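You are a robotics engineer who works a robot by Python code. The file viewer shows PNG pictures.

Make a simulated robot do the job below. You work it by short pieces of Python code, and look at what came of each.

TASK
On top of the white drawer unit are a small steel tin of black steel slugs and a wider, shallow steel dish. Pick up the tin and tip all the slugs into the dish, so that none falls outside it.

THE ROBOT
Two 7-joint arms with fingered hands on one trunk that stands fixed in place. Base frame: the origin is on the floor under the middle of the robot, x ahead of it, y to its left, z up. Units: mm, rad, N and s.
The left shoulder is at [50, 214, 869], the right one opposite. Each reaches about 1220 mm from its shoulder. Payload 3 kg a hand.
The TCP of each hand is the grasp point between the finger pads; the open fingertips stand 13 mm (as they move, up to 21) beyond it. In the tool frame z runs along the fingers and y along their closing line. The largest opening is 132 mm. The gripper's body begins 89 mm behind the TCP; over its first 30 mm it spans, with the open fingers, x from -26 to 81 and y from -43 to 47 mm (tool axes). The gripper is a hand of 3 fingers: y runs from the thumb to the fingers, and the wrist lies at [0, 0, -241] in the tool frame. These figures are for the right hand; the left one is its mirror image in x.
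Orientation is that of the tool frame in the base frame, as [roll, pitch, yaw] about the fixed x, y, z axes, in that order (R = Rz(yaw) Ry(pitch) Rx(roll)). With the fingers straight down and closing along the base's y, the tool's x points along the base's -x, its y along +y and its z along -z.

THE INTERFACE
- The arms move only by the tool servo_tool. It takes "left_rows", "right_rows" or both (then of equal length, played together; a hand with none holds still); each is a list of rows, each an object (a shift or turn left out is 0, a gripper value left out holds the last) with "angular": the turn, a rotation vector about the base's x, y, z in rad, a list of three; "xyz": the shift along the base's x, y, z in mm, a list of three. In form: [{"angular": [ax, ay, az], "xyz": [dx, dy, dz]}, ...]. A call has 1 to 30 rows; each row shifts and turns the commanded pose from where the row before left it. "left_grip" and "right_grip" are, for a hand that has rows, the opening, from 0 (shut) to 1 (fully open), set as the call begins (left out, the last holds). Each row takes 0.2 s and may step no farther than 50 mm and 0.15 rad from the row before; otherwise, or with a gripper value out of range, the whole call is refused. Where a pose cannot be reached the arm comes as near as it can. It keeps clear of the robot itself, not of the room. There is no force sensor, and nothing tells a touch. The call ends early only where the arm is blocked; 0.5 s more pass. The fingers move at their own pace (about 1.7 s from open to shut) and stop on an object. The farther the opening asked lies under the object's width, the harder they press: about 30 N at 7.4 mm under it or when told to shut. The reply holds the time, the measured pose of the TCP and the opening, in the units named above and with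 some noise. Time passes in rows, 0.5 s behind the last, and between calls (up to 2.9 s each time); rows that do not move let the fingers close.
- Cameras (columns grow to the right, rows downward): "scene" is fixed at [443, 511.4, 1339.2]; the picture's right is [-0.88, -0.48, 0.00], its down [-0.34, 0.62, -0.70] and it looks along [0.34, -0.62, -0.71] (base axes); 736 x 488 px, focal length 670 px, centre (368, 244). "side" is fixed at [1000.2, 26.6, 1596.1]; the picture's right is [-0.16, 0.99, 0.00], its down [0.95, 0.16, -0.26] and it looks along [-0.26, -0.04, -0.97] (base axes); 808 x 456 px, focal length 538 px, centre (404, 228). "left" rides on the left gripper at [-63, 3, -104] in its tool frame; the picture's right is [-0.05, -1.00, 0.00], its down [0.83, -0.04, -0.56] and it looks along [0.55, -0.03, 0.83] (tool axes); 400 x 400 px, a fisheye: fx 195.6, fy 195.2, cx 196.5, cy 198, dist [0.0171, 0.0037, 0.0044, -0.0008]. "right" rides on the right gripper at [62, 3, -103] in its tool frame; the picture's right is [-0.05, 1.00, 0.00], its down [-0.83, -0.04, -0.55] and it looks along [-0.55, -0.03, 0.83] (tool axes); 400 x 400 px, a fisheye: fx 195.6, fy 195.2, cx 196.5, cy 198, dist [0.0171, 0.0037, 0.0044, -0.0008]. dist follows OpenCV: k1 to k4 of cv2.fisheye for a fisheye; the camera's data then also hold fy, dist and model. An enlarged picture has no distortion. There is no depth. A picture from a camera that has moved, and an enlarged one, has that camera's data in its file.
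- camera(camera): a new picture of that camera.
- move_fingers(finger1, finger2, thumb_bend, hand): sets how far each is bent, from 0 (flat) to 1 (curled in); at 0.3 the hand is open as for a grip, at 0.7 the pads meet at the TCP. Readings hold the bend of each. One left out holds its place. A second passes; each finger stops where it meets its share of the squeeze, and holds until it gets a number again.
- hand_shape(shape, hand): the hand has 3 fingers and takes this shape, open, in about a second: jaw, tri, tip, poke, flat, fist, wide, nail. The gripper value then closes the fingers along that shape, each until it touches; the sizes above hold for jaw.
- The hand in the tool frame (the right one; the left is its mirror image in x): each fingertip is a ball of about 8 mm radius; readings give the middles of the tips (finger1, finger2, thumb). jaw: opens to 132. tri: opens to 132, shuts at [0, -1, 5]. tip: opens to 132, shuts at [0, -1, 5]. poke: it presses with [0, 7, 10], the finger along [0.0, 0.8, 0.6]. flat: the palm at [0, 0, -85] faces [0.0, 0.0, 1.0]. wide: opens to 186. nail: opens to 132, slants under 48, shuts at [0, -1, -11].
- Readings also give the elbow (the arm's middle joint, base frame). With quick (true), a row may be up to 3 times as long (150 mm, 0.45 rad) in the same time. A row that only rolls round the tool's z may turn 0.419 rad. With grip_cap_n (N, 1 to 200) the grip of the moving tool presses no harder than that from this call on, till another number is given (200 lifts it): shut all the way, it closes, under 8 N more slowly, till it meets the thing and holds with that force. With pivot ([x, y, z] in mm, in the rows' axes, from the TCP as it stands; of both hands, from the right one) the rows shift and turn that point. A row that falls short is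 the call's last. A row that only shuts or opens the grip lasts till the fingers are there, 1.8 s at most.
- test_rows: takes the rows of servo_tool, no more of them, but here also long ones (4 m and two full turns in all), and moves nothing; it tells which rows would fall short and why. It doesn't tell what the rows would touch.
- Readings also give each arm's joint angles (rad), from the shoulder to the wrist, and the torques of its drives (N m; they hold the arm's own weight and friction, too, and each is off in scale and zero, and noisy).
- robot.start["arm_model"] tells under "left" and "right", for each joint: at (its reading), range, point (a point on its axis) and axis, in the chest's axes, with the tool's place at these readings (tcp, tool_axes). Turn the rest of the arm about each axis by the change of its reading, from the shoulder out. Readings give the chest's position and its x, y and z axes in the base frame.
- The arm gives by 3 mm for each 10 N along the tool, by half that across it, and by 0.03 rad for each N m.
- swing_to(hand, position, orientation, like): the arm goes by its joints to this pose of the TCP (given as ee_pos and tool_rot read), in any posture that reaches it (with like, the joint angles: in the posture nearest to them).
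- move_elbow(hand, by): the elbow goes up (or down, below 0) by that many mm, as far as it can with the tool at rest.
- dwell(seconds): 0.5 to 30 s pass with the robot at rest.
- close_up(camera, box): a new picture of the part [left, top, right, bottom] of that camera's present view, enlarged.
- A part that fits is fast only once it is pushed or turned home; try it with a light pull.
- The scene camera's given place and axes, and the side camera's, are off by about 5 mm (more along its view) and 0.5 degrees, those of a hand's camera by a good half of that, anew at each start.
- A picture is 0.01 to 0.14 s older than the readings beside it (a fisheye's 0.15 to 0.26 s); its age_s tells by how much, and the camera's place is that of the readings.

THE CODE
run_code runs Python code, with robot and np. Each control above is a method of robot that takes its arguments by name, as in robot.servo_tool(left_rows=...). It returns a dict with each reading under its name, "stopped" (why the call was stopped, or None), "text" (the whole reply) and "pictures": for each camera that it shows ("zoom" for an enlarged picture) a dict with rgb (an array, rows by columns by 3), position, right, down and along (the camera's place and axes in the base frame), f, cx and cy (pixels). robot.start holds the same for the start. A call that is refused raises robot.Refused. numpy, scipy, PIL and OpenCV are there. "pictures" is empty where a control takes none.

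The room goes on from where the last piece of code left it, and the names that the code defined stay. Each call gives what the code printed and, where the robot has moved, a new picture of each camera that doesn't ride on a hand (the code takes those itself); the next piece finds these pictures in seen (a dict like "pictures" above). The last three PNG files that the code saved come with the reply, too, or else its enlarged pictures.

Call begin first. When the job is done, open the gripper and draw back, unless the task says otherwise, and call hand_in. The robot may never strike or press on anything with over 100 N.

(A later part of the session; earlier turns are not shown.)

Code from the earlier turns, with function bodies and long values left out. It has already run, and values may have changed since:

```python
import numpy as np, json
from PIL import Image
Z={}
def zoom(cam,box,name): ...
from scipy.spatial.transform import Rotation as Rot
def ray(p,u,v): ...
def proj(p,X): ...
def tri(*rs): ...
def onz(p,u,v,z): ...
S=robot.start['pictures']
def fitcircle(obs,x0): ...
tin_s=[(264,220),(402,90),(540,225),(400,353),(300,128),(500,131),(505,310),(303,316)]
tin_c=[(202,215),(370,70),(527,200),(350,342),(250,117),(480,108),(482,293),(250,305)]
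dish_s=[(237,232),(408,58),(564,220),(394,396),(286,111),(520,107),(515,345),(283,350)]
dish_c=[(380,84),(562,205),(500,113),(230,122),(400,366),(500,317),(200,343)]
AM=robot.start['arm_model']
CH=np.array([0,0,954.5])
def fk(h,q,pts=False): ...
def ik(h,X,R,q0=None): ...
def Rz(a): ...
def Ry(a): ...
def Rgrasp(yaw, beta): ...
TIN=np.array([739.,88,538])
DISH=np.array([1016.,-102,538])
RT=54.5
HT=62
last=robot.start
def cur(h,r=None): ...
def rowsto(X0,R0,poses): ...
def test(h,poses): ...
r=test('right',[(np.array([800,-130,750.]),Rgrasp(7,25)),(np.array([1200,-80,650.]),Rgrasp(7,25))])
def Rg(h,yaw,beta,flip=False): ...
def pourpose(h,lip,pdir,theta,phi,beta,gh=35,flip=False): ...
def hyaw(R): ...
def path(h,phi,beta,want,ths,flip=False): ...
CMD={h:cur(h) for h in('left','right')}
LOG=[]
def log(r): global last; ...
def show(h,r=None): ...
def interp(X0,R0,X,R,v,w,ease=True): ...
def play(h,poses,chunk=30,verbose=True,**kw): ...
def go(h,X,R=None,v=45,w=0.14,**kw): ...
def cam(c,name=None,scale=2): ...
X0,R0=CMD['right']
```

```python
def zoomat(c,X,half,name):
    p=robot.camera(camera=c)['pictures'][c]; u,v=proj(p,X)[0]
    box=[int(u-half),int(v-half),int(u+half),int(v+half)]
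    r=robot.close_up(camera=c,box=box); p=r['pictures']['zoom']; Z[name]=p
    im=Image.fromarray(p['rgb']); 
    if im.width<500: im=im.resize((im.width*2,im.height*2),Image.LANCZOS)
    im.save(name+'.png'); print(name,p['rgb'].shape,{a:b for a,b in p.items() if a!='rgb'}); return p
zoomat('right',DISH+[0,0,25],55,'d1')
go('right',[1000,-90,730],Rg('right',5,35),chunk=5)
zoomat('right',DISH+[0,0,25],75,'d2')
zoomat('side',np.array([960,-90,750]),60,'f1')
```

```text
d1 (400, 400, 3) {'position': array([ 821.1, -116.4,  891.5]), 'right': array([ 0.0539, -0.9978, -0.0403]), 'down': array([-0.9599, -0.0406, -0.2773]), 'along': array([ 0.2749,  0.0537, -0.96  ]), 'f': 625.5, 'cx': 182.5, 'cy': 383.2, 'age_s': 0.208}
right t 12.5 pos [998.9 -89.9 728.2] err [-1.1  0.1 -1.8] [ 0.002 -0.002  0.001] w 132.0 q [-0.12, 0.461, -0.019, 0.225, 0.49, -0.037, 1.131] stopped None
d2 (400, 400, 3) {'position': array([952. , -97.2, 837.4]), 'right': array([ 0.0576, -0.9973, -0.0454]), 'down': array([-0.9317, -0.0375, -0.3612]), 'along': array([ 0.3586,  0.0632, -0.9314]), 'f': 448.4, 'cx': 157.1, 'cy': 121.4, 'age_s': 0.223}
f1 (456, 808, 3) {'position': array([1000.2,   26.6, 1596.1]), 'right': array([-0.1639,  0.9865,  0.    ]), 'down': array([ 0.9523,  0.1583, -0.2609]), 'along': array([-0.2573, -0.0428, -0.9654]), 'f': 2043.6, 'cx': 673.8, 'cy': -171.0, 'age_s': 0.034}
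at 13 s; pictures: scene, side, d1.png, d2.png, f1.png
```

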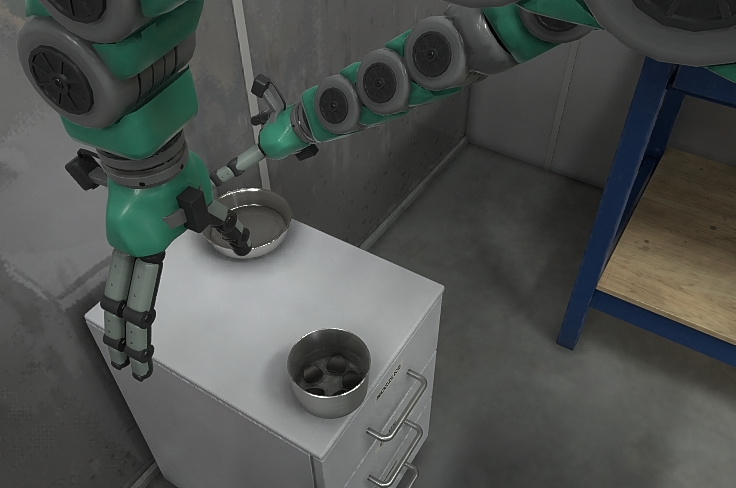

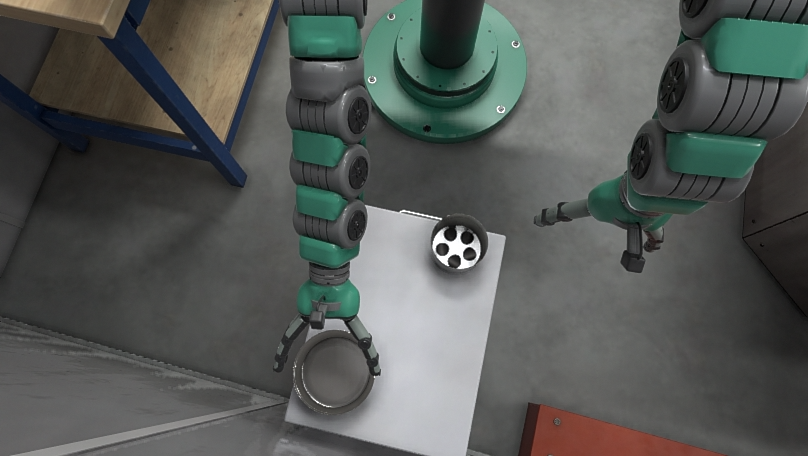

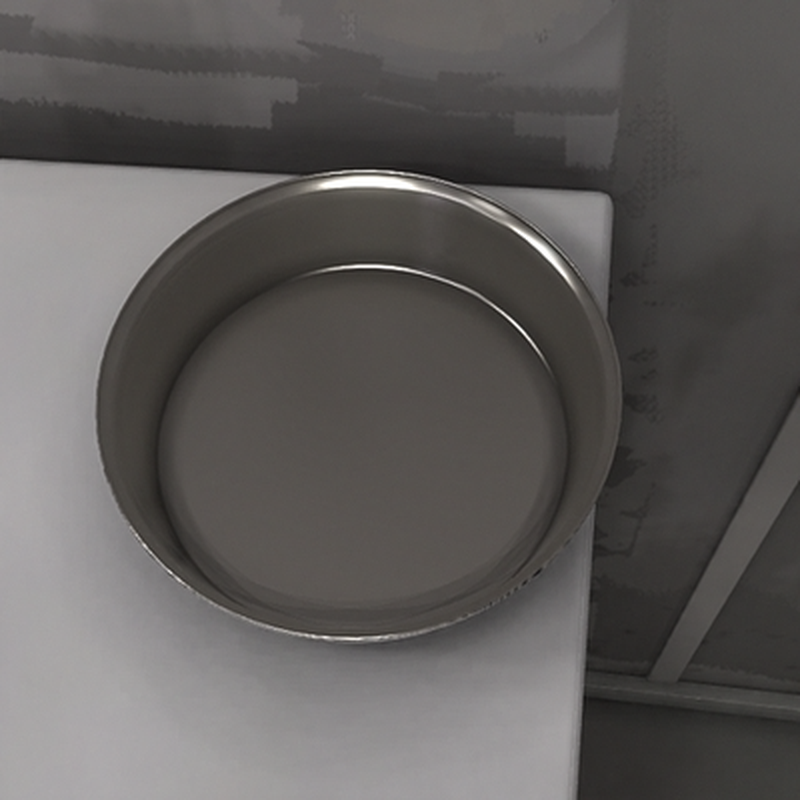

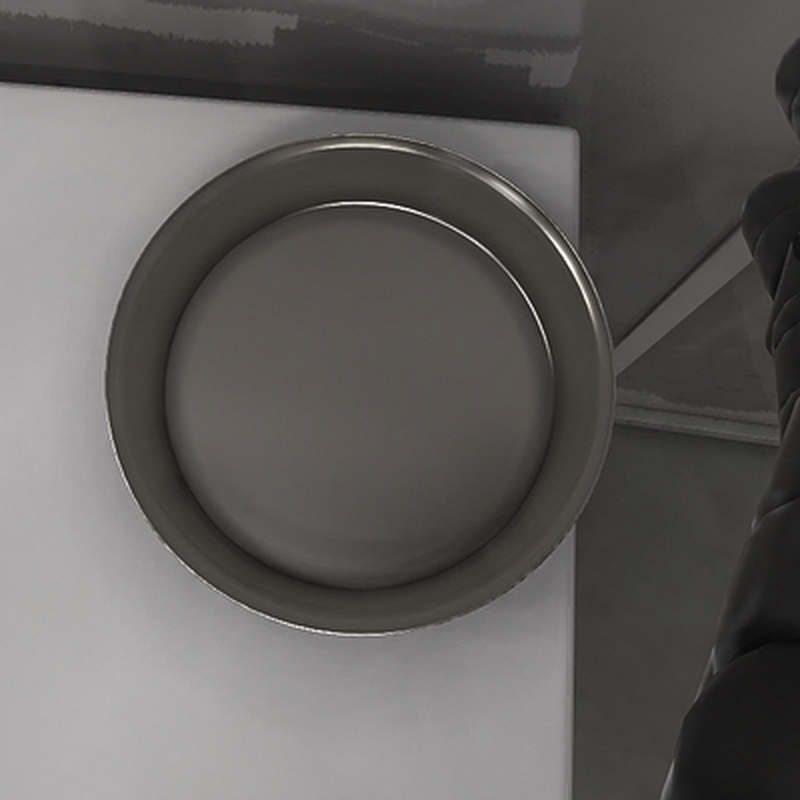

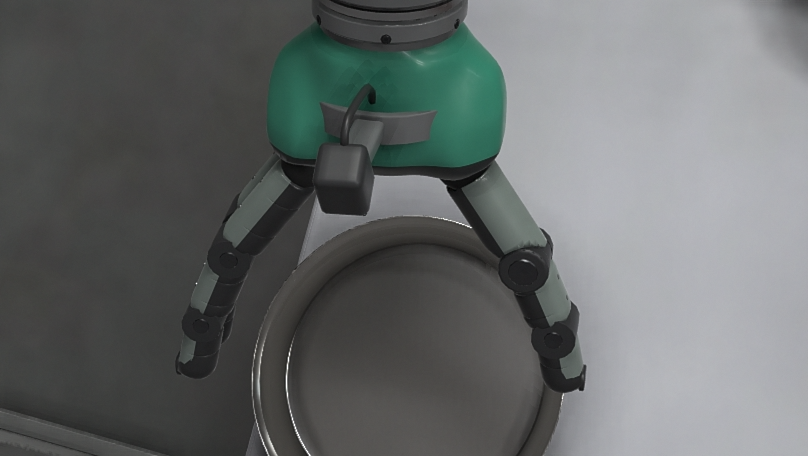

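```python
h2=lambda L:[((u+.5)/2-.5,(v+.5)/2-.5) for u,v in L]
d1r=h2([(97,410),(622,400),(370,169),(355,641)]); d2r=h2([(105,385),(616,390),(362,133),(358,636)])
print('rim hand',fitcircle([(Z['d1'],d1r),(Z['d2'],d2r)],[1016,-102,575,76]))
print('rim all',fitcircle([(Z['d1'],d1r),(Z['d2'],d2r),(Z['s_dish'],dish_s[:4]),(Z['c_dish'],dish_c)],[1016,-102,575,76]))
print('floor',fitcircle([(Z['d1'],h2([(158,450),(568,450),(365,266)])),(Z['d2'],h2([(166,395),(555,392),(358,203),(360,589)]))],[1016,-102,540,66]))
print('corner',tri(ray(Z['d1'],306,96),ray(Z['d2'],289.5,64)))
go('right',[860,-110,760],Rg('right',5,20),chunk=6)
ims=[]
for sh,g in(('jaw',108/132),('tri',108/132),('tip',108/132),('nail',108/132),('wide',108/186)):
    robot.hand_shape(shape=sh,hand='right')
    r=robot.servo_tool(right_rows=[{'xyz':[0,0,0]}],right_grip=g); log(r)
    print(sh,r['right_width'],r['right_bend'],r['right_fingertips'])
    u,v=proj(S['side'],np.array([820,-112,775]))[0]
    p=robot.close_up(camera='side',box=[int(u-55),int(v-50),int(u+55),int(v+50)])['pictures']['zoom']; Z['sh'+sh]=p
    ims.append(p['rgb'][:,150:660])
ims.append(ims[0]*0)
Image.fromarray(np.vstack([np.hstack(ims[:3]),np.hstack(ims[3:])])).save('shapes.png')
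```

```text
rim hand (array([1011.9,  -93.1,  594.5,   71. ]), np.float64(2.1))
rim all (array([1013.8,  -96.5,  585.4,   74.8]), np.float64(6.9))
floor (array([1010.1,  -93.6,  573.8,   58. ]), np.float64(2.0))
corner (array([1099.3, -164.4,  569.7]), [0.3, 0.3])
right t 14.0 pos [ 859.3 -110.6  760. ] err [-0.7 -0.6  0. ] [ 0.001 -0.002 -0.002] w 132.0 q [0.068, 0.36, -0.311, 0.456, 0.328, -0.325, 1.798] stopped None
jaw 104.5 [0.38, 0.38, 0.39] [[12.1, 61.8, 4.8], [-12.0, 61.7, 5.2], [-0.2, -63.2, 3.7]]
tri 103.4 [0.38, 0.38, 0.39] [[12.0, 60.0, 5.7], [-11.8, 60.0, 6.8], [0.2, -60.3, 5.5]]
tip 104.2 [0.38, 0.38, 0.39] [[11.1, 61.1, 6.2], [-11.8, 61.2, 7.0], [0.0, -61.9, 3.4]]
nail 105.8 [0.37, 0.37, 0.39] [[12.2, 62.0, 5.2], [-12.3, 62.4, 5.6], [-0.5, -63.8, 4.1]]
wide 105.7 [0.37, 0.37, 0.38] [[12.3, 62.3, 5.0], [-12.5, 61.4, 5.5], [0.8, -63.7, 4.8]]
at 27 s; pictures: scene, side, shapes.png
```

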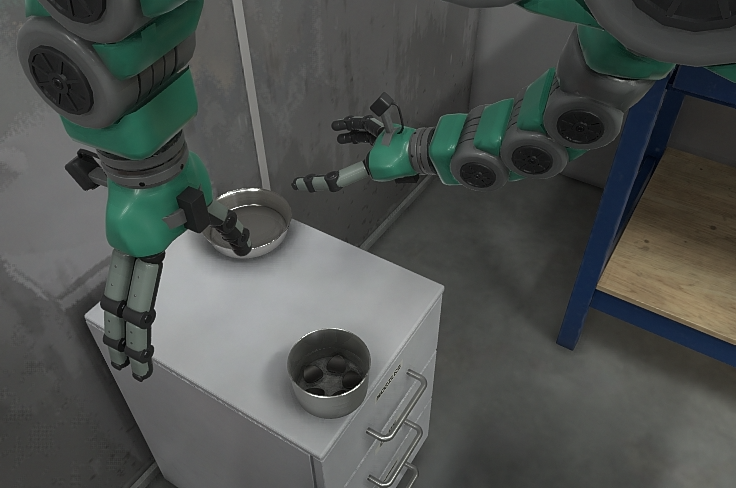

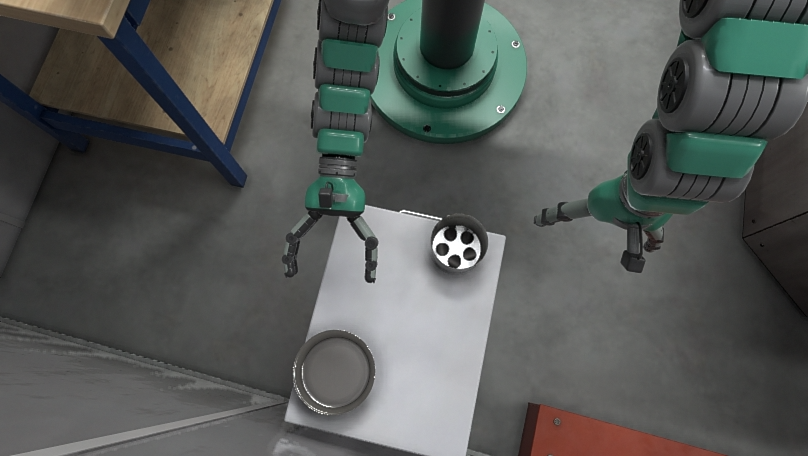

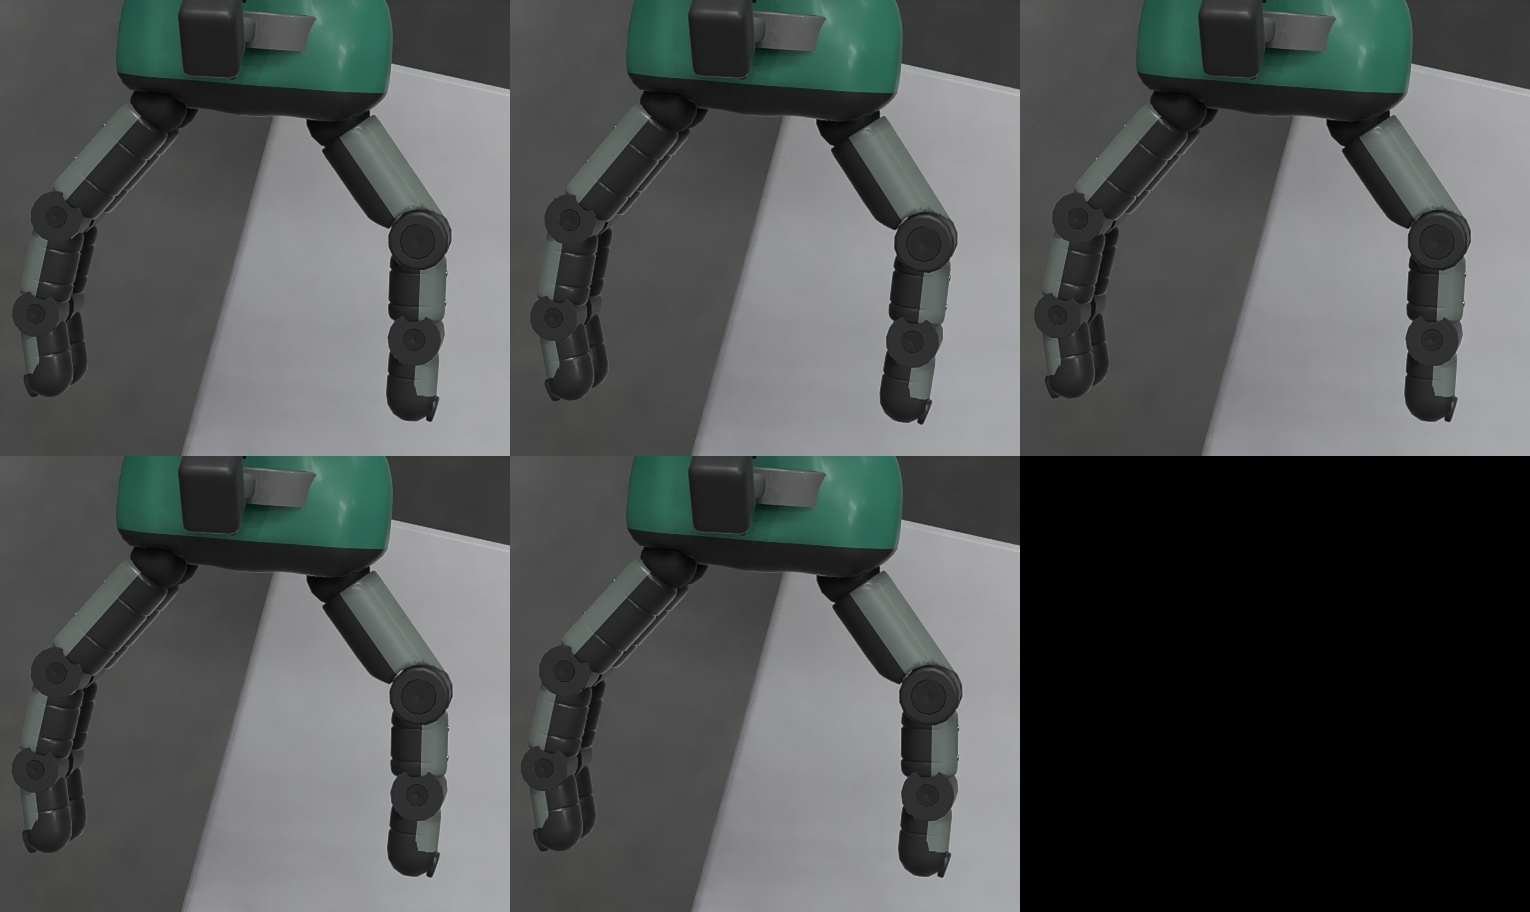

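```python
robot.hand_shape(shape='jaw',hand='right')
log(robot.servo_tool(right_rows=[{'xyz':[0,0,0]}],right_grip=1.0))
go('left',[800,340,930],chunk=5)
def settle(t=0.6): log(robot.dwell(seconds=t))
settle()
zoomat('right',DISH+[0,0,25],55,'d3')
go('right',[1000,-90,730],Rg('right',5,35),chunk=3); settle()
zoomat('right',DISH+[0,0,25],75,'d2')
zoom('scene',[190,170,310,275],'c_dish');
```

```text
left t 29.2 pos [800.8 341.4 929.5] err [ 0.8  1.4 -0.5] [-0.    -0.002 -0.   ] w 131.7 q [0.11, 0.396, 0.038, 0.04, -0.028, 0.597, 1.384] stopped None
d3 (400, 400, 3) {'position': array([ 785.5, -119.6,  852.6]), 'right': array([ 0.0675, -0.9965, -0.0497]), 'down': array([-0.804 , -0.0248, -0.5941]), 'along': array([ 0.5907,  0.0801, -0.8029]), 'f': 668.7, 'cx': 175.0, 'cy': 230.5, 'age_s': 0.222}
right t 31.9 pos [1000.8  -89.9  730. ] err [0.8 0.1 0. ] [ 0.002 -0.001  0.003] w 132.2 q [-0.129, 0.461, -0.012, 0.225, 0.466, -0.037, 1.15] stopped None
d2 (400, 400, 3) {'position': array([951.6, -95.8, 838. ]), 'right': array([ 0.0587, -0.9973, -0.0438]), 'down': array([-0.931 , -0.0389, -0.3629]), 'along': array([ 0.3601,  0.0621, -0.9308]), 'f': 448.4, 'cx': 157.1, 'cy': 121.4, 'age_s': 0.214}
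c_dish (488, 736, 3) {'position': array([ 443. ,  511.4, 1339.2]), 'right': array([-0.8759, -0.4826,  0.    ]), 'down': array([-0.3427,  0.622 , -0.7041]), 'along': array([ 0.3398, -0.6167, -0.7101]), 'f': 3115.7, 'cx': 916.4, 'cy': 343.9, 'age_s': 0.082}
at 33 s; pictures: scene, side, d3.png, d2.png, c_dish.png
```

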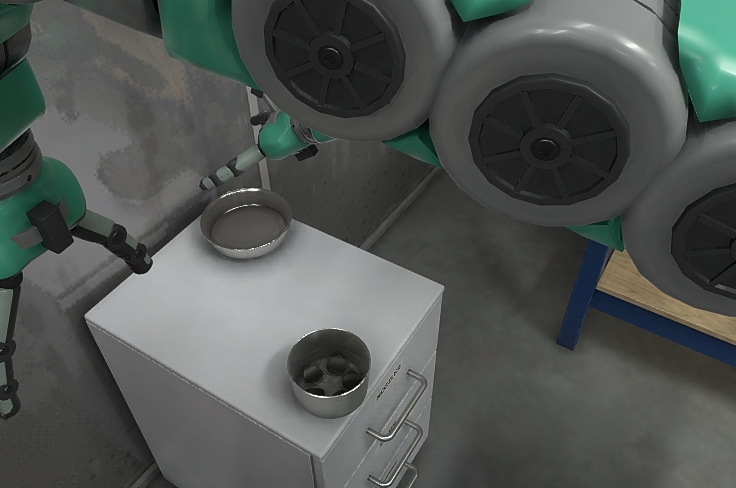

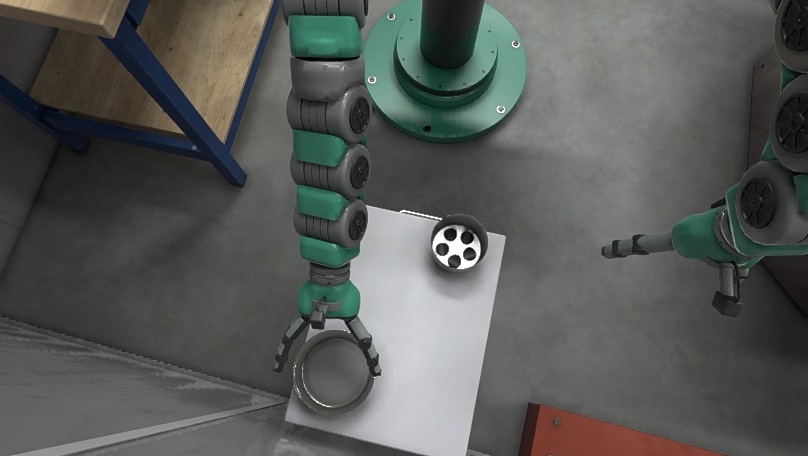

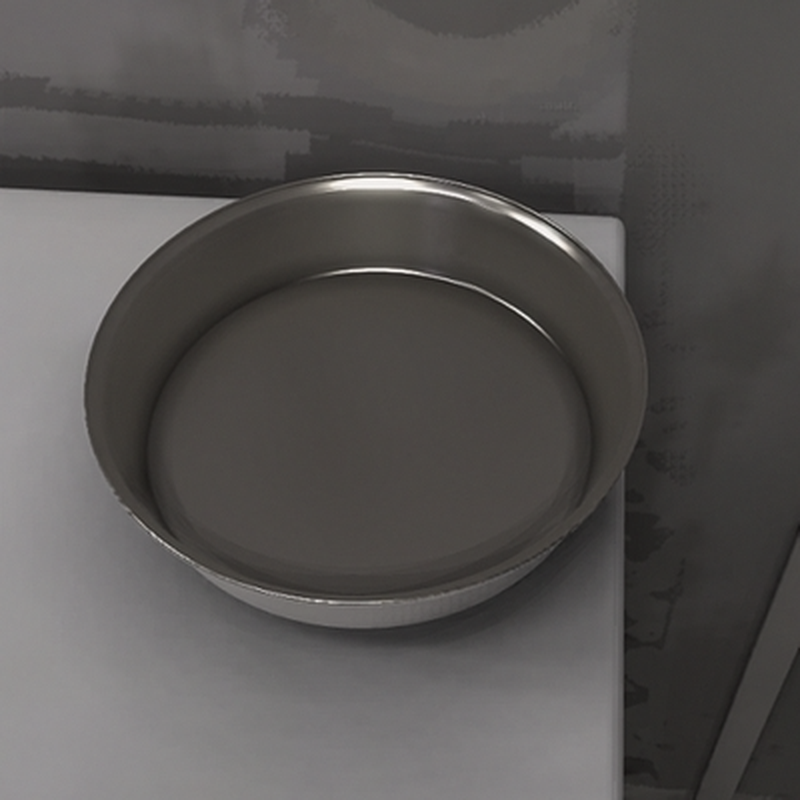

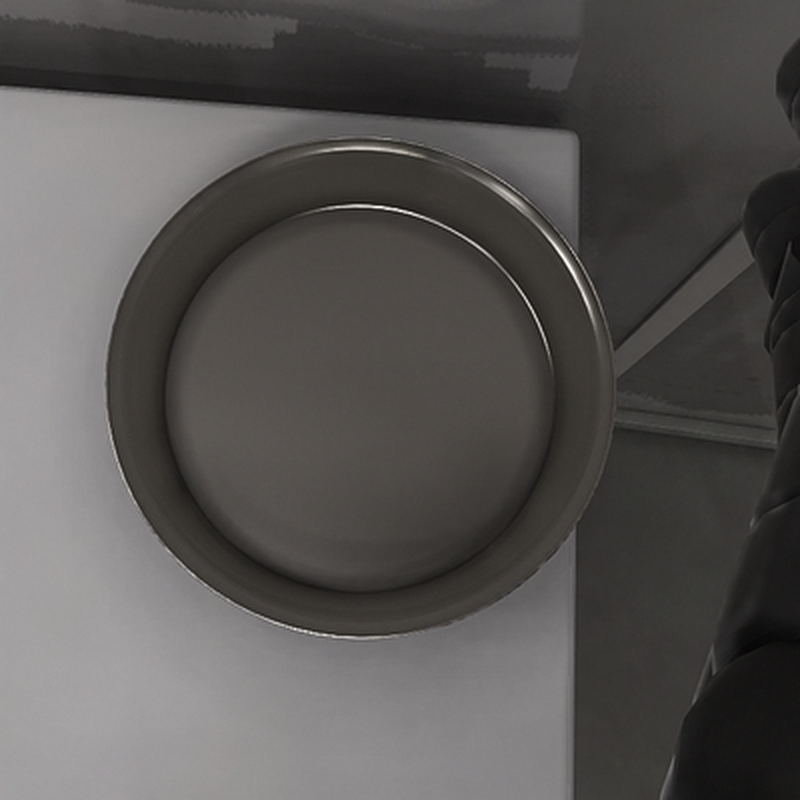

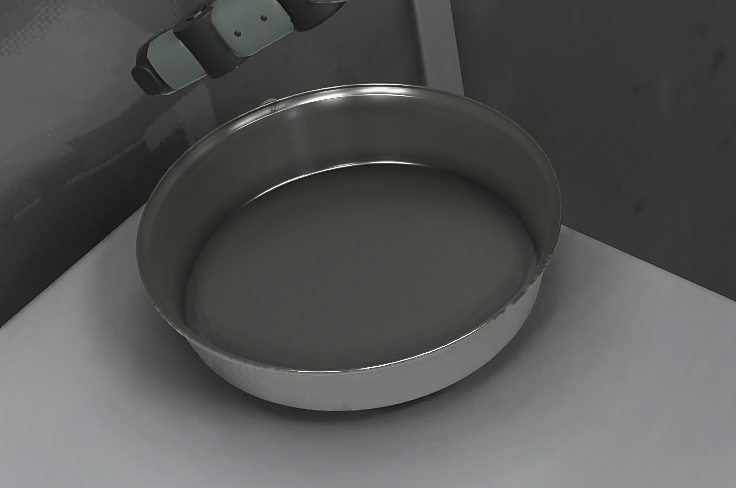

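```python
d2r=h2([(106,388),(616,392),(362,136),(360,638)]); d3r=h2([(84,403),(648,385),(378,172),(355,603)])
dish_c=[(380,84),(562,210),(136,245),(315,373)]
print('rim hand',fitcircle([(Z['d1'],d1r),(Z['d2'],d2r),(Z['d3'],d3r)],[1016,-102,575,76]))
print('rim fixed',fitcircle([(Z['s_dish'],dish_s[:4]),(Z['c_dish'],dish_c)],[1016,-102,575,76]))
print('floor',fitcircle([(Z['d1'],h2([(158,450),(568,450),(365,266)])),(Z['d2'],h2([(166,397),(555,394),(358,206),(360,592)])),(Z['d3'],h2([(147,455),(593,445),(375,270)]))],[1016,-102,540,66]))
print('corner',tri(ray(Z['d1'],306,96),ray(Z['d2'],289.5,65.5),ray(Z['d3'],312,108)))
go('right',[790,75,740],Rg('right',20,35),chunk=4); settle()
zoomat('right',TIN+[0,0,40],70,'t1')
go('right',[610,40,670],Rg('right',20,20),chunk=4); settle()
zoomat('right',TIN+[0,0,40],70,'t2')
cam('right','r2');
```

```text
rim hand (array([1013.7,  -93.1,  588.5,   72.7]), np.float64(3.4))
rim fixed (array([1015.5, -102.3,  580. ,   75.3]), np.float64(3.1))
floor (array([1012.8,  -93.3,  561.8,   60.9]), np.float64(3.5))
corner (array([1110.4, -168.7,  551.4]), [4.1, 1.2, 3.2])
right t 36.1 pos [789.3  74.1 739.5] err [-0.7 -0.9 -0.5] [ 0.    -0.001 -0.003] w 132.2 q [0.031, 0.318, -0.518, 0.412, 0.199, -0.169, 2.14] stopped None
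t1 (400, 400, 3) {'position': array([745.7,  55.7, 847.5]), 'right': array([ 0.312 , -0.9492, -0.0411]), 'down': array([-0.89  , -0.2769, -0.3621]), 'along': array([ 0.3323,  0.1496, -0.9312]), 'f': 431.6, 'cx': 250.6, 'cy': 2.0, 'age_s': 0.229}
right t 39.2 pos [610.7  38.4 668.9] err [ 0.7 -1.6 -1.1] [-0.     0.001  0.   ] w 132.2 q [-0.538, 0.417, -0.382, 0.623, 0.719, -0.515, 2.224] stopped None
t2 (400, 400, 3) {'position': array([540.3,  12.5, 761.9]), 'right': array([ 0.3268, -0.9437, -0.0502]), 'down': array([-0.7725, -0.2361, -0.5895]), 'along': array([ 0.5445,  0.2315, -0.8062]), 'f': 473.4, 'cx': 195.2, 'cy': 333.0, 'age_s': 0.222}
at 40 s; pictures: scene, side, t1.png, t2.png, r2.png
```

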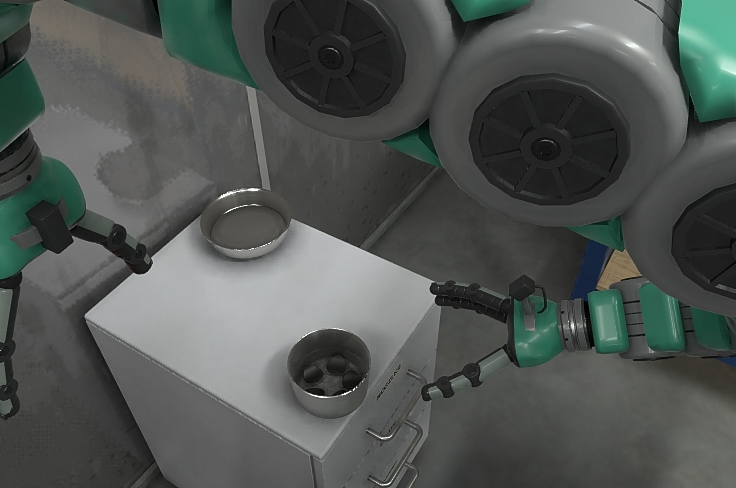

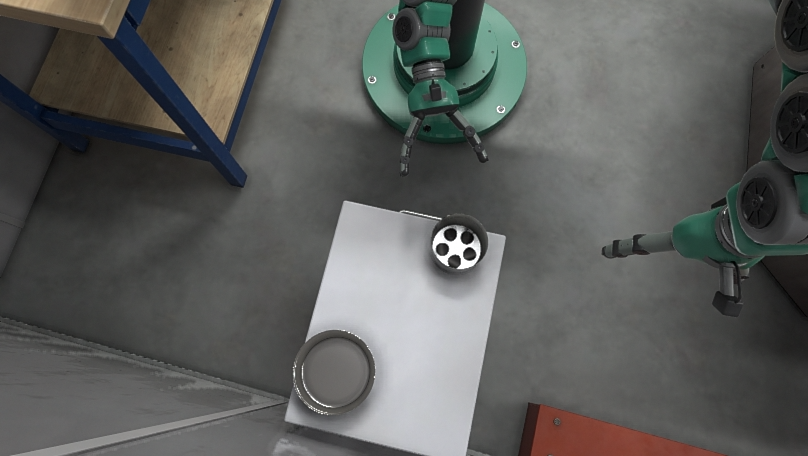

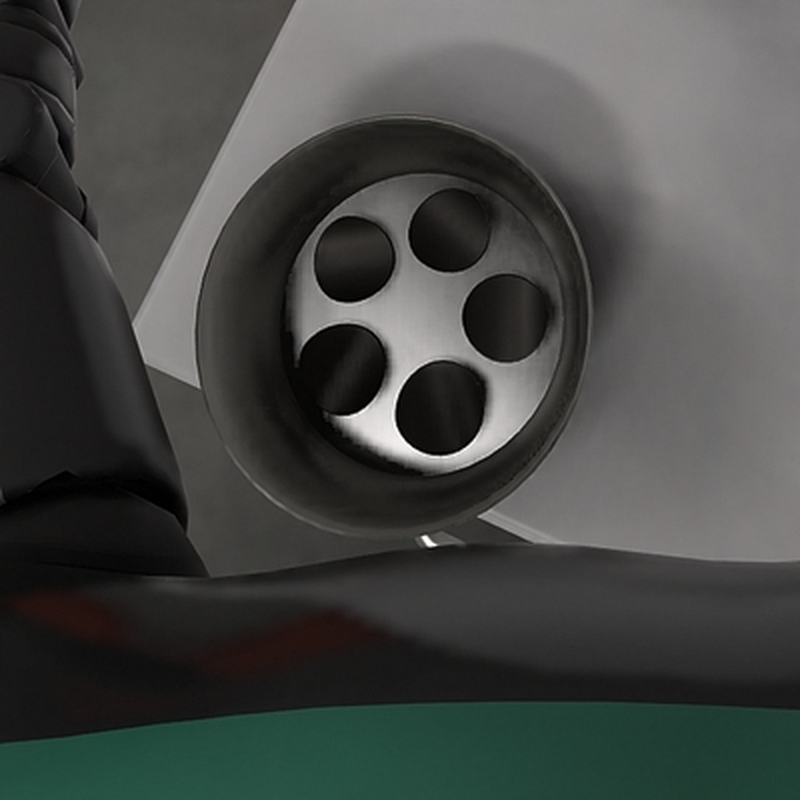

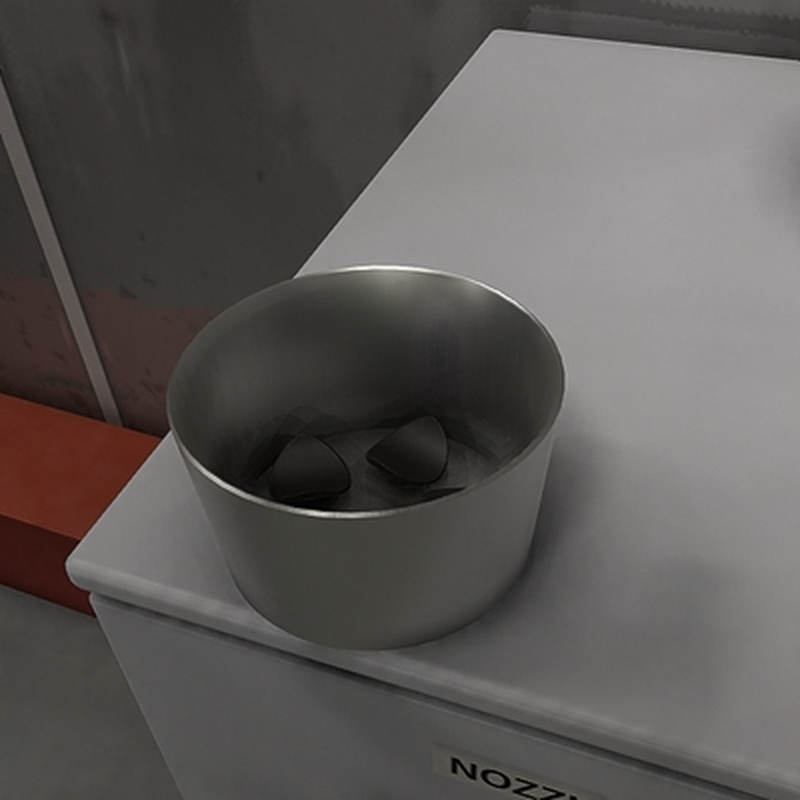

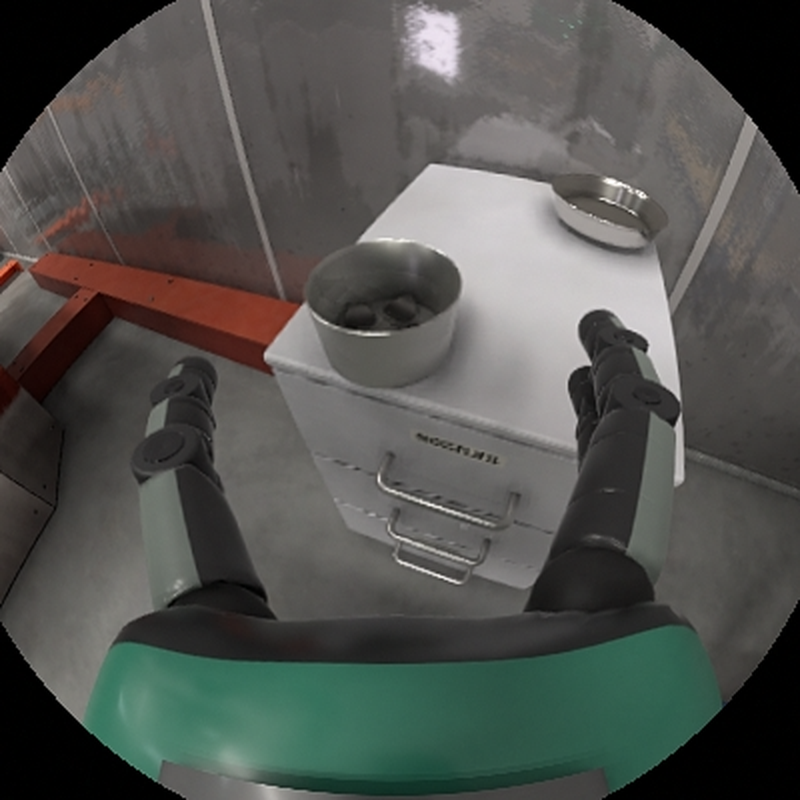

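```python
t1r=h2([(195,335),(594,320),(405,114),(390,537)]); t2r=h2([(166,410),(566,380),(385,265),(350,518)])
print('rim',fitcircle([(Z['t1'],t1r),(Z['t2'],t2r)],[739,88,600,54]))
print('rim all',fitcircle([(Z['t1'],t1r),(Z['t2'],t2r),(Z['s_tin'],tin_s[:4]),(Z['c_tin'],tin_c[:4])],[739,88,600,54]))
print('base',fitcircle([(Z['t1'],h2([(285,320),(563,335),(425,172),(425,476)])),(Z['t2'],h2([(370,650),(245,598),(515,582)]))],[739,88,540,50]))
print('FL corner',tri(ray(Z['t1'],*h2([(124,353)])[0]),ray(Z['t2'],*h2([(65,568)])[0])))
print('BL corner',tri(ray(S['scene'],85,317),ray(Z['t2'],*h2([(495,29)])[0])))
p=robot.close_up(camera='scene',box=[296,345,366,400])['pictures']['zoom']
a=(255*(p['rgb']/255.)**0.55).astype('uint8'); Image.fromarray(a).save('slug1.png')
p=robot.close_up(camera='side',box=[428,220,488,272])['pictures']['zoom']
a=(255*(p['rgb']/255.)**0.5).astype('uint8'); Image.fromarray(a).save('slug2.png')
p=robot.close_up(camera='right',box=[163,135,223,175])['pictures']['zoom']
a=(255*(p['rgb']/255.)**0.55).astype('uint8'); Image.fromarray(a).resize((800,800),Image.LANCZOS).save('slug3.png')
```

```text
rim (array([740.8,  97. , 600.1,  54.3]), np.float64(1.3))
rim all (array([739. ,  92.4, 602.8,  54.1]), np.float64(6.7))
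base (array([740.6,  96.5, 538.7,  47.9]), np.float64(2.0))
FL corner (array([697.5, 189.1, 538.8]), [1.3, 1.3])
BL corner (array([1121.8,  163.2,  543.5]), [1.0, 1.0])
at 40 s; pictures: slug1.png, slug2.png, slug3.png
```

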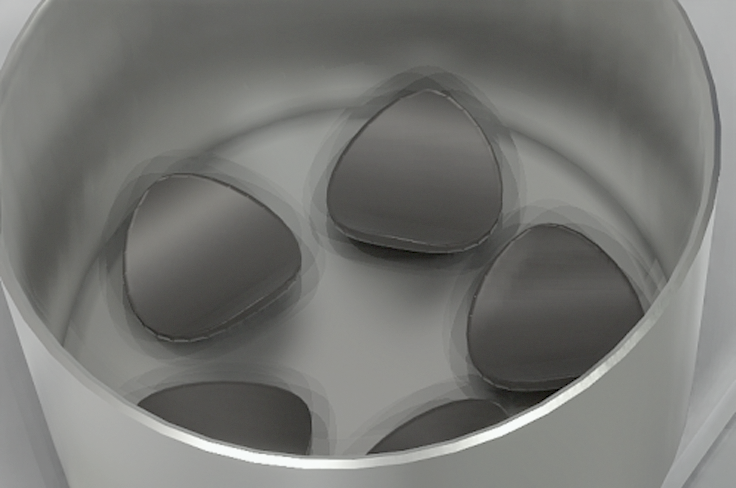

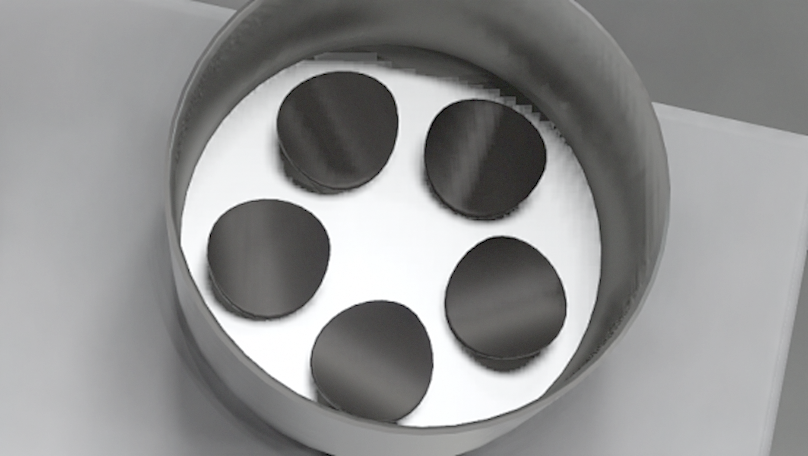

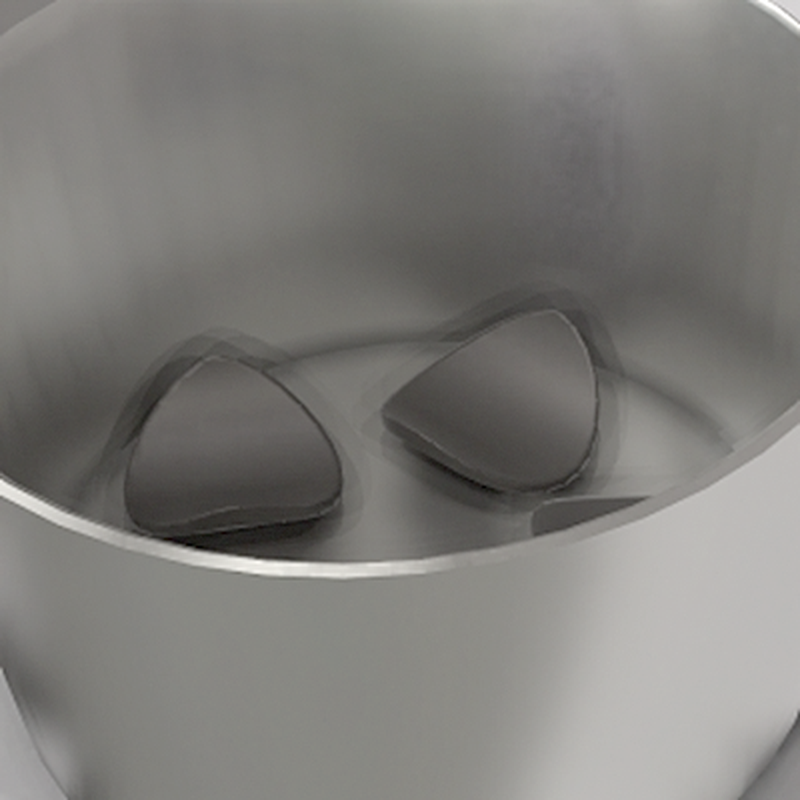

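```python
def rx(a): c,s=np.cos(a),np.sin(a); return np.array([[1,0,0],[0,c,-s],[0,s,c]])
def ry(a): c,s=np.cos(a),np.sin(a); return np.array([[c,0,s],[0,1,0],[-s,0,c]])
def rz(a): c,s=np.cos(a),np.sin(a); return np.array([[c,-s,0],[s,c,0],[0,0,1]])
def frames(h,q):
    s=1 if h=='right' else -1
    R=rz(-s*q[0]); F=[R]
    for i in range(3): R=R@ry(q[1]); F.append(R)
    for i in range(2): R=R@rx(s*q[2]); F.append(R)
    for i in range(4): R=R@ry(q[3]); F.append(R)
    R=R@rz(s*q[4])
    for i in range(3): R=R@ry(q[5]); F.append(R)
    return F,R@rz(s*q[6])
SH={'left':np.array([50,213.75,869.5]),'right':np.array([50,-213.75,869.5])}
m=AM['right']; F,Rt=frames('right',m['at']); OFF={h:frames(h,AM[h]['at'])[1].T@np.array(AM[h]['tool_axes']).T for h in AM}; print(OFF['right'].round(2))
def basis(F,w): return np.hstack([np.c_[f[:,2]*a,f[:,0]*a] for f,a in zip(F,w)])
A=[];b=[]
for h,q,X,R,E in LOG:
    if h=='left': continue
    F,_=frames(h,q); A.append(basis(F,np.ones(13))*0.5); b.append((X-SH[h])*0.5)
W={1:[1,2/3,1/3]+[0]*10,2:[1]*4+[.5]+[0]*8,3:[1]*6+[.75,.5,.25]+[0]*4,5:[1]*10+[2/3,1/3,0]}
for h in AM:
    F,_=frames(h,AM[h]['at'])
    for j,w in W.items(): A.append(3*basis(F,w)); b.append(3*(np.array(AM[h]['point'][j])+CH-SH[h]))
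    A.append(3*basis(F,np.ones(13))); b.append(3*(np.array(AM[h]['tcp'])+CH-SH[h]))
A=np.vstack(A);b=np.concatenate(b)
x0=np.tile([90.,0],13); x0[-2]=200
PAR=np.linalg.lstsq(np.vstack([A,0.01*np.eye(26)]),np.r_[b,0.01*x0],rcond=None)[0]
print(PAR.reshape(13,2).round(1).T, np.abs(A@PAR-b).max())
def fk(h,q,pts=False):
    F,R=frames(h,q); P=SH[h]+np.cumsum([f[:,2]*a+f[:,0]*c for f,(a,c) in zip(F,PAR.reshape(13,2))],0)
    return (P[-1],R@OFF[h],P) if pts else (P[-1],R@OFF[h])
print([round(np.linalg.norm(fk(h,q)[0]-X),1) for h,q,X,R,E in LOG if h=='right'])
print(max(np.linalg.norm(Rot.from_matrix(fk(h,q)[1]@R.T).as_rotvec()) for h,q,X,R,E in LOG))
```

```text
[[ 0. -1.  0.]
 [ 1.  0. -0.]
 [ 0.  0.  1.]]
[[  73.9  155.7  240.3 -122.   115.6   67.8  463.8   61.  -418.9  109.8
   370.1 -208.4  346.8]
 [ -83.4  121.6  -19.3  106.5 -100.9 -308.4  360.7  233.3  212.3 -368.8
   251.7 -373.2  208.8]] 24.183823208190148
[np.float64(7.8), np.float64(4.4), np.float64(3.7), np.float64(15.8), np.float64(22.5), np.float64(20.0), np.float64(15.4), np.float64(42.5), np.float64(9.1), np.float64(9.5), np.float64(9.5), np.float64(9.5), np.float64(9.3), np.float64(9.3), np.float64(9.3), np.float64(9.5), np.float64(9.5), np.float64(17.0), np.float64(42.4), np.float64(42.9), np.float64(17.2), np.float64(21.3), np.float64(21.3), np.float64(21.9), np.float64(11.6), np.float64(8.3), np.float64(7.9)]
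0.00821077941974943
at 40 s; pictures: none, as the robot has not moved
```

```python
def basis(F,w): return np.array([f[:,2]*a for f,a in zip(F,w)]).T
A=[];b=[]
for h,q,X,R,E in LOG:
    if h=='left': continue
    F,_=frames(h,q); A.append(basis(F,np.ones(13))*0.5); b.append((X-SH[h])*0.5)
W={1:3,2:5,3:9,5:12}
for h in AM:
    F,_=frames(h,AM[h]['at'])
    for j,w in W.items(): A.append(3*basis(F,np.arange(13)<w)); b.append(3*(np.array(AM[h]['point'][j])+CH-SH[h]))
    A.append(3*basis(F,np.ones(13))); b.append(3*(np.array(AM[h]['tcp'])+CH-SH[h]))
A=np.vstack(A);b=np.concatenate(b)
x0=np.array([85]+[76]*8+[141,76,76,241.])
PAR=np.linalg.lstsq(np.vstack([A,0.3*np.eye(13)]),np.r_[b,0.3*x0],rcond=None)[0]
print(PAR.round(1), np.abs(A@PAR-b).max())
def fk(h,q,pts=False):
    F,R=frames(h,q); P=SH[h]+np.cumsum([f[:,2]*a for f,a in zip(F,PAR)],0)
    return (P[-1],R@OFF[h],P) if pts else (P[-1],R@OFF[h])
print([round(float(np.linalg.norm(fk(h,q)[0]-X)),1) for h,q,X,R,E in LOG if h=='right'])
TIN=np.array([740.7,96.5,539]); DISH=np.array([1014.,-96,539]); RT=54.3; HT=61
np.set_printoptions(linewidth=200,suppress=True)
qn=np.array(last['right_joint angles'])
for yaw in(0,10,20,30):
  for b in(10,15,20,25):
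    q,e=ik('right',TIN+[0,0,33],Rg('right',yaw,b),qn); P=fk('right',q,True)[2]; print(yaw,b,q.round(2),round(e,1),P[-4:-1].round(0).tolist())
```

```text
[ 84.8  76.   75.7  75.8  75.7  75.6  76.4  76.3  74.7 140.7  76.3  75.8
 241.5] 1.7283662842087324
[1.5, 2.4, 2.3, 1.5, 3.5, 3.6, 3.8, 0.5, 3.0, 2.9, 2.9, 2.9, 3.1, 3.1, 3.1, 3.1, 2.9, 1.8, 2.1, 1.7, 1.6, 1.4, 0.8, 1.2, 3.3, 3.9, 3.4]
0 10 [-0.68  0.56 -0.03  0.37  0.73 -0.47  1.58] 0.0 [[409.0, 98.0, 728.0], [442.0, 97.0, 660.0], [503.0, 97.0, 614.0]]
0 15 [-0.67  0.53 -0.03  0.39  0.72 -0.44  1.57] 0.0 [[418.0, 97.0, 753.0], [449.0, 97.0, 683.0], [507.0, 97.0, 634.0]]
0 20 [-0.65  0.51 -0.03  0.39  0.72 -0.4   1.56] 0.0 [[427.0, 96.0, 776.0], [458.0, 96.0, 706.0], [514.0, 97.0, 655.0]]
0 25 [-0.64  0.5  -0.03  0.4   0.71 -0.36  1.54] 0.0 [[439.0, 94.0, 798.0], [469.0, 96.0, 728.0], [522.0, 97.0, 674.0]]
10 10 [-0.57  0.55 -0.04  0.41  0.46 -0.51  1.63] 0.0 [[419.0, 45.0, 732.0], [448.0, 47.0, 661.0], [506.0, 55.0, 614.0]]
10 15 [-0.56  0.53 -0.04  0.42  0.46 -0.47  1.62] 0.0 [[427.0, 46.0, 756.0], [455.0, 48.0, 685.0], [511.0, 56.0, 634.0]]
10 20 [-0.55  0.51 -0.04  0.43  0.45 -0.43  1.61] 0.0 [[437.0, 47.0, 779.0], [464.0, 49.0, 708.0], [517.0, 57.0, 655.0]]
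10 25 [-0.54  0.49 -0.04  0.43  0.44 -0.39  1.6 ] 0.0 [[448.0, 47.0, 801.0], [474.0, 50.0, 730.0], [525.0, 58.0, 674.0]]
20 10 [-0.43  0.54 -0.05  0.43  0.17 -0.53  1.6 ] 0.0 [[438.0, -11.0, 735.0], [462.0, -4.0, 663.0], [517.0, 15.0, 614.0]]
20 15 [-0.43  0.52 -0.05  0.44  0.18 -0.49  1.6 ] 0.0 [[445.0, -8.0, 758.0], [469.0, -1.0, 686.0], [521.0, 17.0, 634.0]]
20 20 [-0.42  0.5  -0.06  0.44  0.18 -0.45  1.6 ] 0.0 [[454.0, -5.0, 781.0], [477.0, 2.0, 709.0], [527.0, 19.0, 655.0]]
20 25 [-0.42  0.48 -0.06  0.44  0.17 -0.4   1.6 ] 0.0 [[464.0, -2.0, 803.0], [487.0, 5.0, 730.0], [535.0, 22.0, 674.0]]
30 10 [-0.28  0.54 -0.05  0.42 -0.13 -0.53  1.54] 0.0 [[464.0, -67.0, 734.0], [485.0, -52.0, 663.0], [535.0, -22.0, 614.0]]
30 15 [-0.28  0.52 -0.06  0.43 -0.11 -0.49  1.55] 0.0 [[470.0, -62.0, 758.0], [491.0, -48.0, 686.0], [539.0, -20.0, 634.0]]
30 20 [-0.29  0.5  -0.07  0.44 -0.1  -0.45  1.57] 0.0 [[477.0, -56.0, 781.0], [498.0, -44.0, 709.0], [544.0, -17.0, 655.0]]
30 25 [-0.3   0.49 -0.07  0.44 -0.1  -0.4   1.58] 0.0 [[486.0, -50.0, 803.0], [507.0, -38.0, 731.0], [551.0, -13.0, 674.0]]
at 40 s; pictures: none, as the robot has not moved
```

```python
def seg(a,b,r,n=6): return [(*(np.array(a,float)+(np.array(b,float)-a)*t),r) for t in np.linspace(0,1,n)]
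HS=[]
for x,s in((0,-1),(12,1),(-12,1)):
    HS+=seg((x,s*33,-88),(x,s*62,-47),12)+seg((x,s*62,-47),(x,s*61,5),11,8)
for x in(-14,14):
    for y in(-32,0,34): HS+=seg((x,y,-98),(x,y,-130),15,3)
HS+=[(70,3,-110,22),(-55,0,-105,25),(0,0,-160,40),(0,0,-200,58),(0,0,-241,68)]
HS=np.array(HS)
an=np.linspace(0,2*np.pi,72,endpoint=False)
TS=np.vstack([np.c_[(49+5.3*t)*np.cos(an),(49+5.3*t)*np.sin(an),0*an+HT*t] for t in np.linspace(0,1,9)])
DH=43; DR=75; DRB=66
def dishdist(P):
    r=np.hypot(P[:,0]-DISH[0],P[:,1]-DISH[1]); z=P[:,2]-DISH[2]
    a=np.array([DRB,0.]); d=np.array([DR-DRB,DH]); t=np.clip(((r-a[0])*d[0]+z*d[1])/(d@d),0,1)
    return np.minimum(np.hypot(r-a[0]-t*d[0],z-t*d[1]),z-2)
GH=33; GD=10   # grasp height on the tin, and how far the TCP goes past its axis
def pp(lip,pdir,theta,phi,beta):
    Rt=Rz(pdir)@Ry(theta); o=lip-Rt@np.array([RT,0,HT]); R=Rt@Rg('right',phi,beta)
    return o+Rt@np.array([0,0,GH])+GD*R[:,2],R,o,Rt
def clear(X,R,o,Rt):
    return (dishdist(X+HS[:,:3]@R.T)-HS[:,3]).min(),dishdist(o+TS@Rt.T).min()
def scan(phi,beta,want,back,ths,cl=8):
    q=np.array([-0.13,.46,0,.22,.3,-.2,1.3]); rows=[]
    for th in ths:
        X,R,o,Rt=pp(np.zeros(3),0,th,phi,beta); pdir=want-hyaw(R)
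        for hz in range(130,19,-2):
            lip=DISH+[0,0,hz]-back*Rz(pdir)[:,0]; c=clear(*pp(lip,pdir,th,phi,beta))
            if min(c)<cl: break
            best=hz,lip,c
        X,R,o,Rt=pp(best[1],pdir,th,phi,beta); q,e=ik('right',X,R,q)
        print('  ',th,'pdir',round(pdir),'liph',best[0],np.round(best[2]),X.round(0),q.round(2),round(e,1))
for phi,beta,want in((-50,20,7),(-50,20,25),(-50,20,-10),(-40,15,25),(-40,15,-10)):
    print(phi,beta,want); scan(phi,beta,want,15,(30,60,80,95,110,125,140))
```

```text
-50 20 7
   30 pdir 71 liph 94 [27.  9.] [ 997. -167.  630.] [ 0.11  0.53 -0.1   0.19 -0.25 -0.04  1.3 ] 0.0
   60 pdir 97 liph 76 [17.  8.] [1029. -161.  641.] [ 0.13  0.58 -0.11  0.05 -0.01  0.13  0.36] 0.0
   80 pdir 115 liph 58 [10. 10.] [1043. -142.  639.] [ 0.04  0.61 -0.07  0.03  0.01  0.12 -0.13] 0.0
   95 pdir 126 liph 44 [ 8. 12.] [1044. -126.  634.] [ 0.02  0.6  -0.07  0.07 -0.03  0.04 -0.38] 0.0
   110 pdir 133 liph 32 [ 9. 16.] [1038. -111.  627.] [-0.09  0.59 -0.    0.12 -0.12 -0.07 -0.53] 0.0
   125 pdir 138 liph 30 [ 9. 28.] [1029.  -99.  627.] [-0.15  0.6   0.02  0.15 -0.04 -0.17 -0.81] 0.0
   140 pdir 140 liph 32 [ 9. 25.] [1017.  -89.  626.] [-0.15  0.63  0.02  0.15  0.   -0.26 -1.04] 0.0
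-50 20 25
   30 pdir 89 liph 94 [27.  9.] [1020. -169.  630.] [-0.    0.59  0.06  0.07 -1.99 -0.16  2.78] 0.0
   60 pdir 115 liph 76 [17.  8.] [1048. -153.  641.] [ 0.03  0.65  0.01 -0.05 -2.62 -0.24  2.8 ] 15.7
   80 pdir 133 liph 58 [10. 10.] [1056. -131.  639.] [ 0.    0.65  0.01 -0.04 -2.55 -0.21  2.28] 17.7
   95 pdir 144 liph 44 [ 8. 12.] [1052. -115.  634.] [-0.01  0.65  0.01 -0.02 -2.31 -0.17  1.74] 8.1
   110 pdir 151 liph 32 [ 9. 16.] [1042. -103.  627.] [ 0.12  0.65 -0.07  0.02 -1.77 -0.12  0.9 ] 0.0
   125 pdir 156 liph 30 [ 9. 28.] [1029.  -95.  627.] [-0.09  0.63  0.07  0.09 -0.96 -0.19 -0.09] 0.0
   140 pdir 158 liph 32 [ 9. 25.] [1015.  -89.  626.] [-0.01  0.65  0.02  0.11 -0.66 -0.26 -0.6 ] 1.9
-50 20 -10
   30 pdir 54 liph 94 [27.  9.] [ 977. -159.  630.] [-0.22  0.51  0.05  0.21  0.97 -0.09  0.3 ] 0.0
   60 pdir 80 liph 76 [17.  8.] [1009. -163.  641.] [ 0.    0.55 -0.09  0.11  2.39 -0.13 -1.79] 0.0
   80 pdir 98 liph 58 [10. 10.] [1029. -149.  639.] [-0.08  0.58 -0.04  0.07  2.41 -0.13 -2.3 ] 0.0
   95 pdir 109 liph 44 [ 8. 12.] [1034. -134.  634.] [-0.21  0.59  0.03  0.08  2.03 -0.1  -2.22] 0.0
   110 pdir 116 liph 32 [ 9. 16.] [1033. -118.  627.] [-0.53  0.64  0.21  0.04  1.69 -0.07 -2.06] 0.0
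   125 pdir 121 liph 30 [ 9. 28.] [1027. -103.  627.] [-0.21  0.62 -0.02  0.11  0.82 -0.19 -1.47] 0.0
   140 pdir 123 liph 32 [ 9. 25.] [1019.  -91.  626.] [-0.24  0.65 -0.02  0.11  0.65 -0.26 -1.5 ] 3.9
-40 15 25
   30 pdir 76 liph 94 [24.  9.] [1002. -166.  630.] [ 0.05  0.56  0.02  0.13 -1.75 -0.14  2.59] 0.0
   60 pdir 102 liph 76 [16.  8.] [1033. -158.  640.] [ 0.    0.64  0.03 -0.07 -2.72 -0.29  3.  ] 16.5
   80 pdir 127 liph 58 [ 9. 10.] [1051. -135.  638.] [-0.01  0.65  0.01 -0.07 -2.78 -0.28  2.51] 31.8
   95 pdir 142 liph 48 [ 8. 16.] [1051. -116.  636.] [-0.02  0.65  0.01 -0.06 -2.69 -0.24  2.07] 21.8
   110 pdir 154 liph 36 [ 8. 19.] [1042. -103.  630.] [-0.02  0.65  0.01 -0.02 -2.42 -0.18  1.52] 3.0
   125 pdir 161 liph 20 [ 8. 18.] [1028.  -94.  615.] [ 0.24  0.65 -0.16  0.04 -1.71 -0.1   0.5 ] 0.0
   140 pdir 165 liph 22 [ 8. 20.] [1014.  -90.  615.] [-0.07  0.62  0.05  0.12 -0.82 -0.21 -0.53] 0.0
-40 15 -10
   30 pdir 41 liph 94 [24.  9.] [ 964. -147.  630.] [-0.23  0.5   0.05  0.23  0.87 -0.11  0.5 ] 0.0
   60 pdir 67 liph 76 [16.  8.] [ 994. -158.  640.] [-0.3   0.55  0.12  0.08 -0.27  0.16  0.94] 0.0
   80 pdir 92 liph 58 [ 9. 10.] [1022. -149.  638.] [-0.12  0.65 -0.01 -0.07 -0.26  0.28  0.37] 0.8
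   95 pdir 107 liph 48 [ 8. 16.] [1032. -134.  636.] [-0.14  0.65 -0.01 -0.06 -0.36  0.24  0.1 ] 0.0
   110 pdir 119 liph 36 [ 8. 19.] [1033. -117.  630.] [-0.28  0.61  0.06  0.04 -0.76  0.12  0.26] 0.0
   125 pdir 126 liph 20 [ 8. 18.] [1027. -103.  615.] [-0.53  0.65  0.2   0.04 -1.46  0.07  0.8 ] 0.0
   140 pdir 130 liph 22 [ 8. 20.] [1018.  -91.  615.] [-0.24  0.63 -0.02  0.11 -2.34  0.2   1.44] 0.0
at 40 s; pictures: none, as the robot has not moved
```

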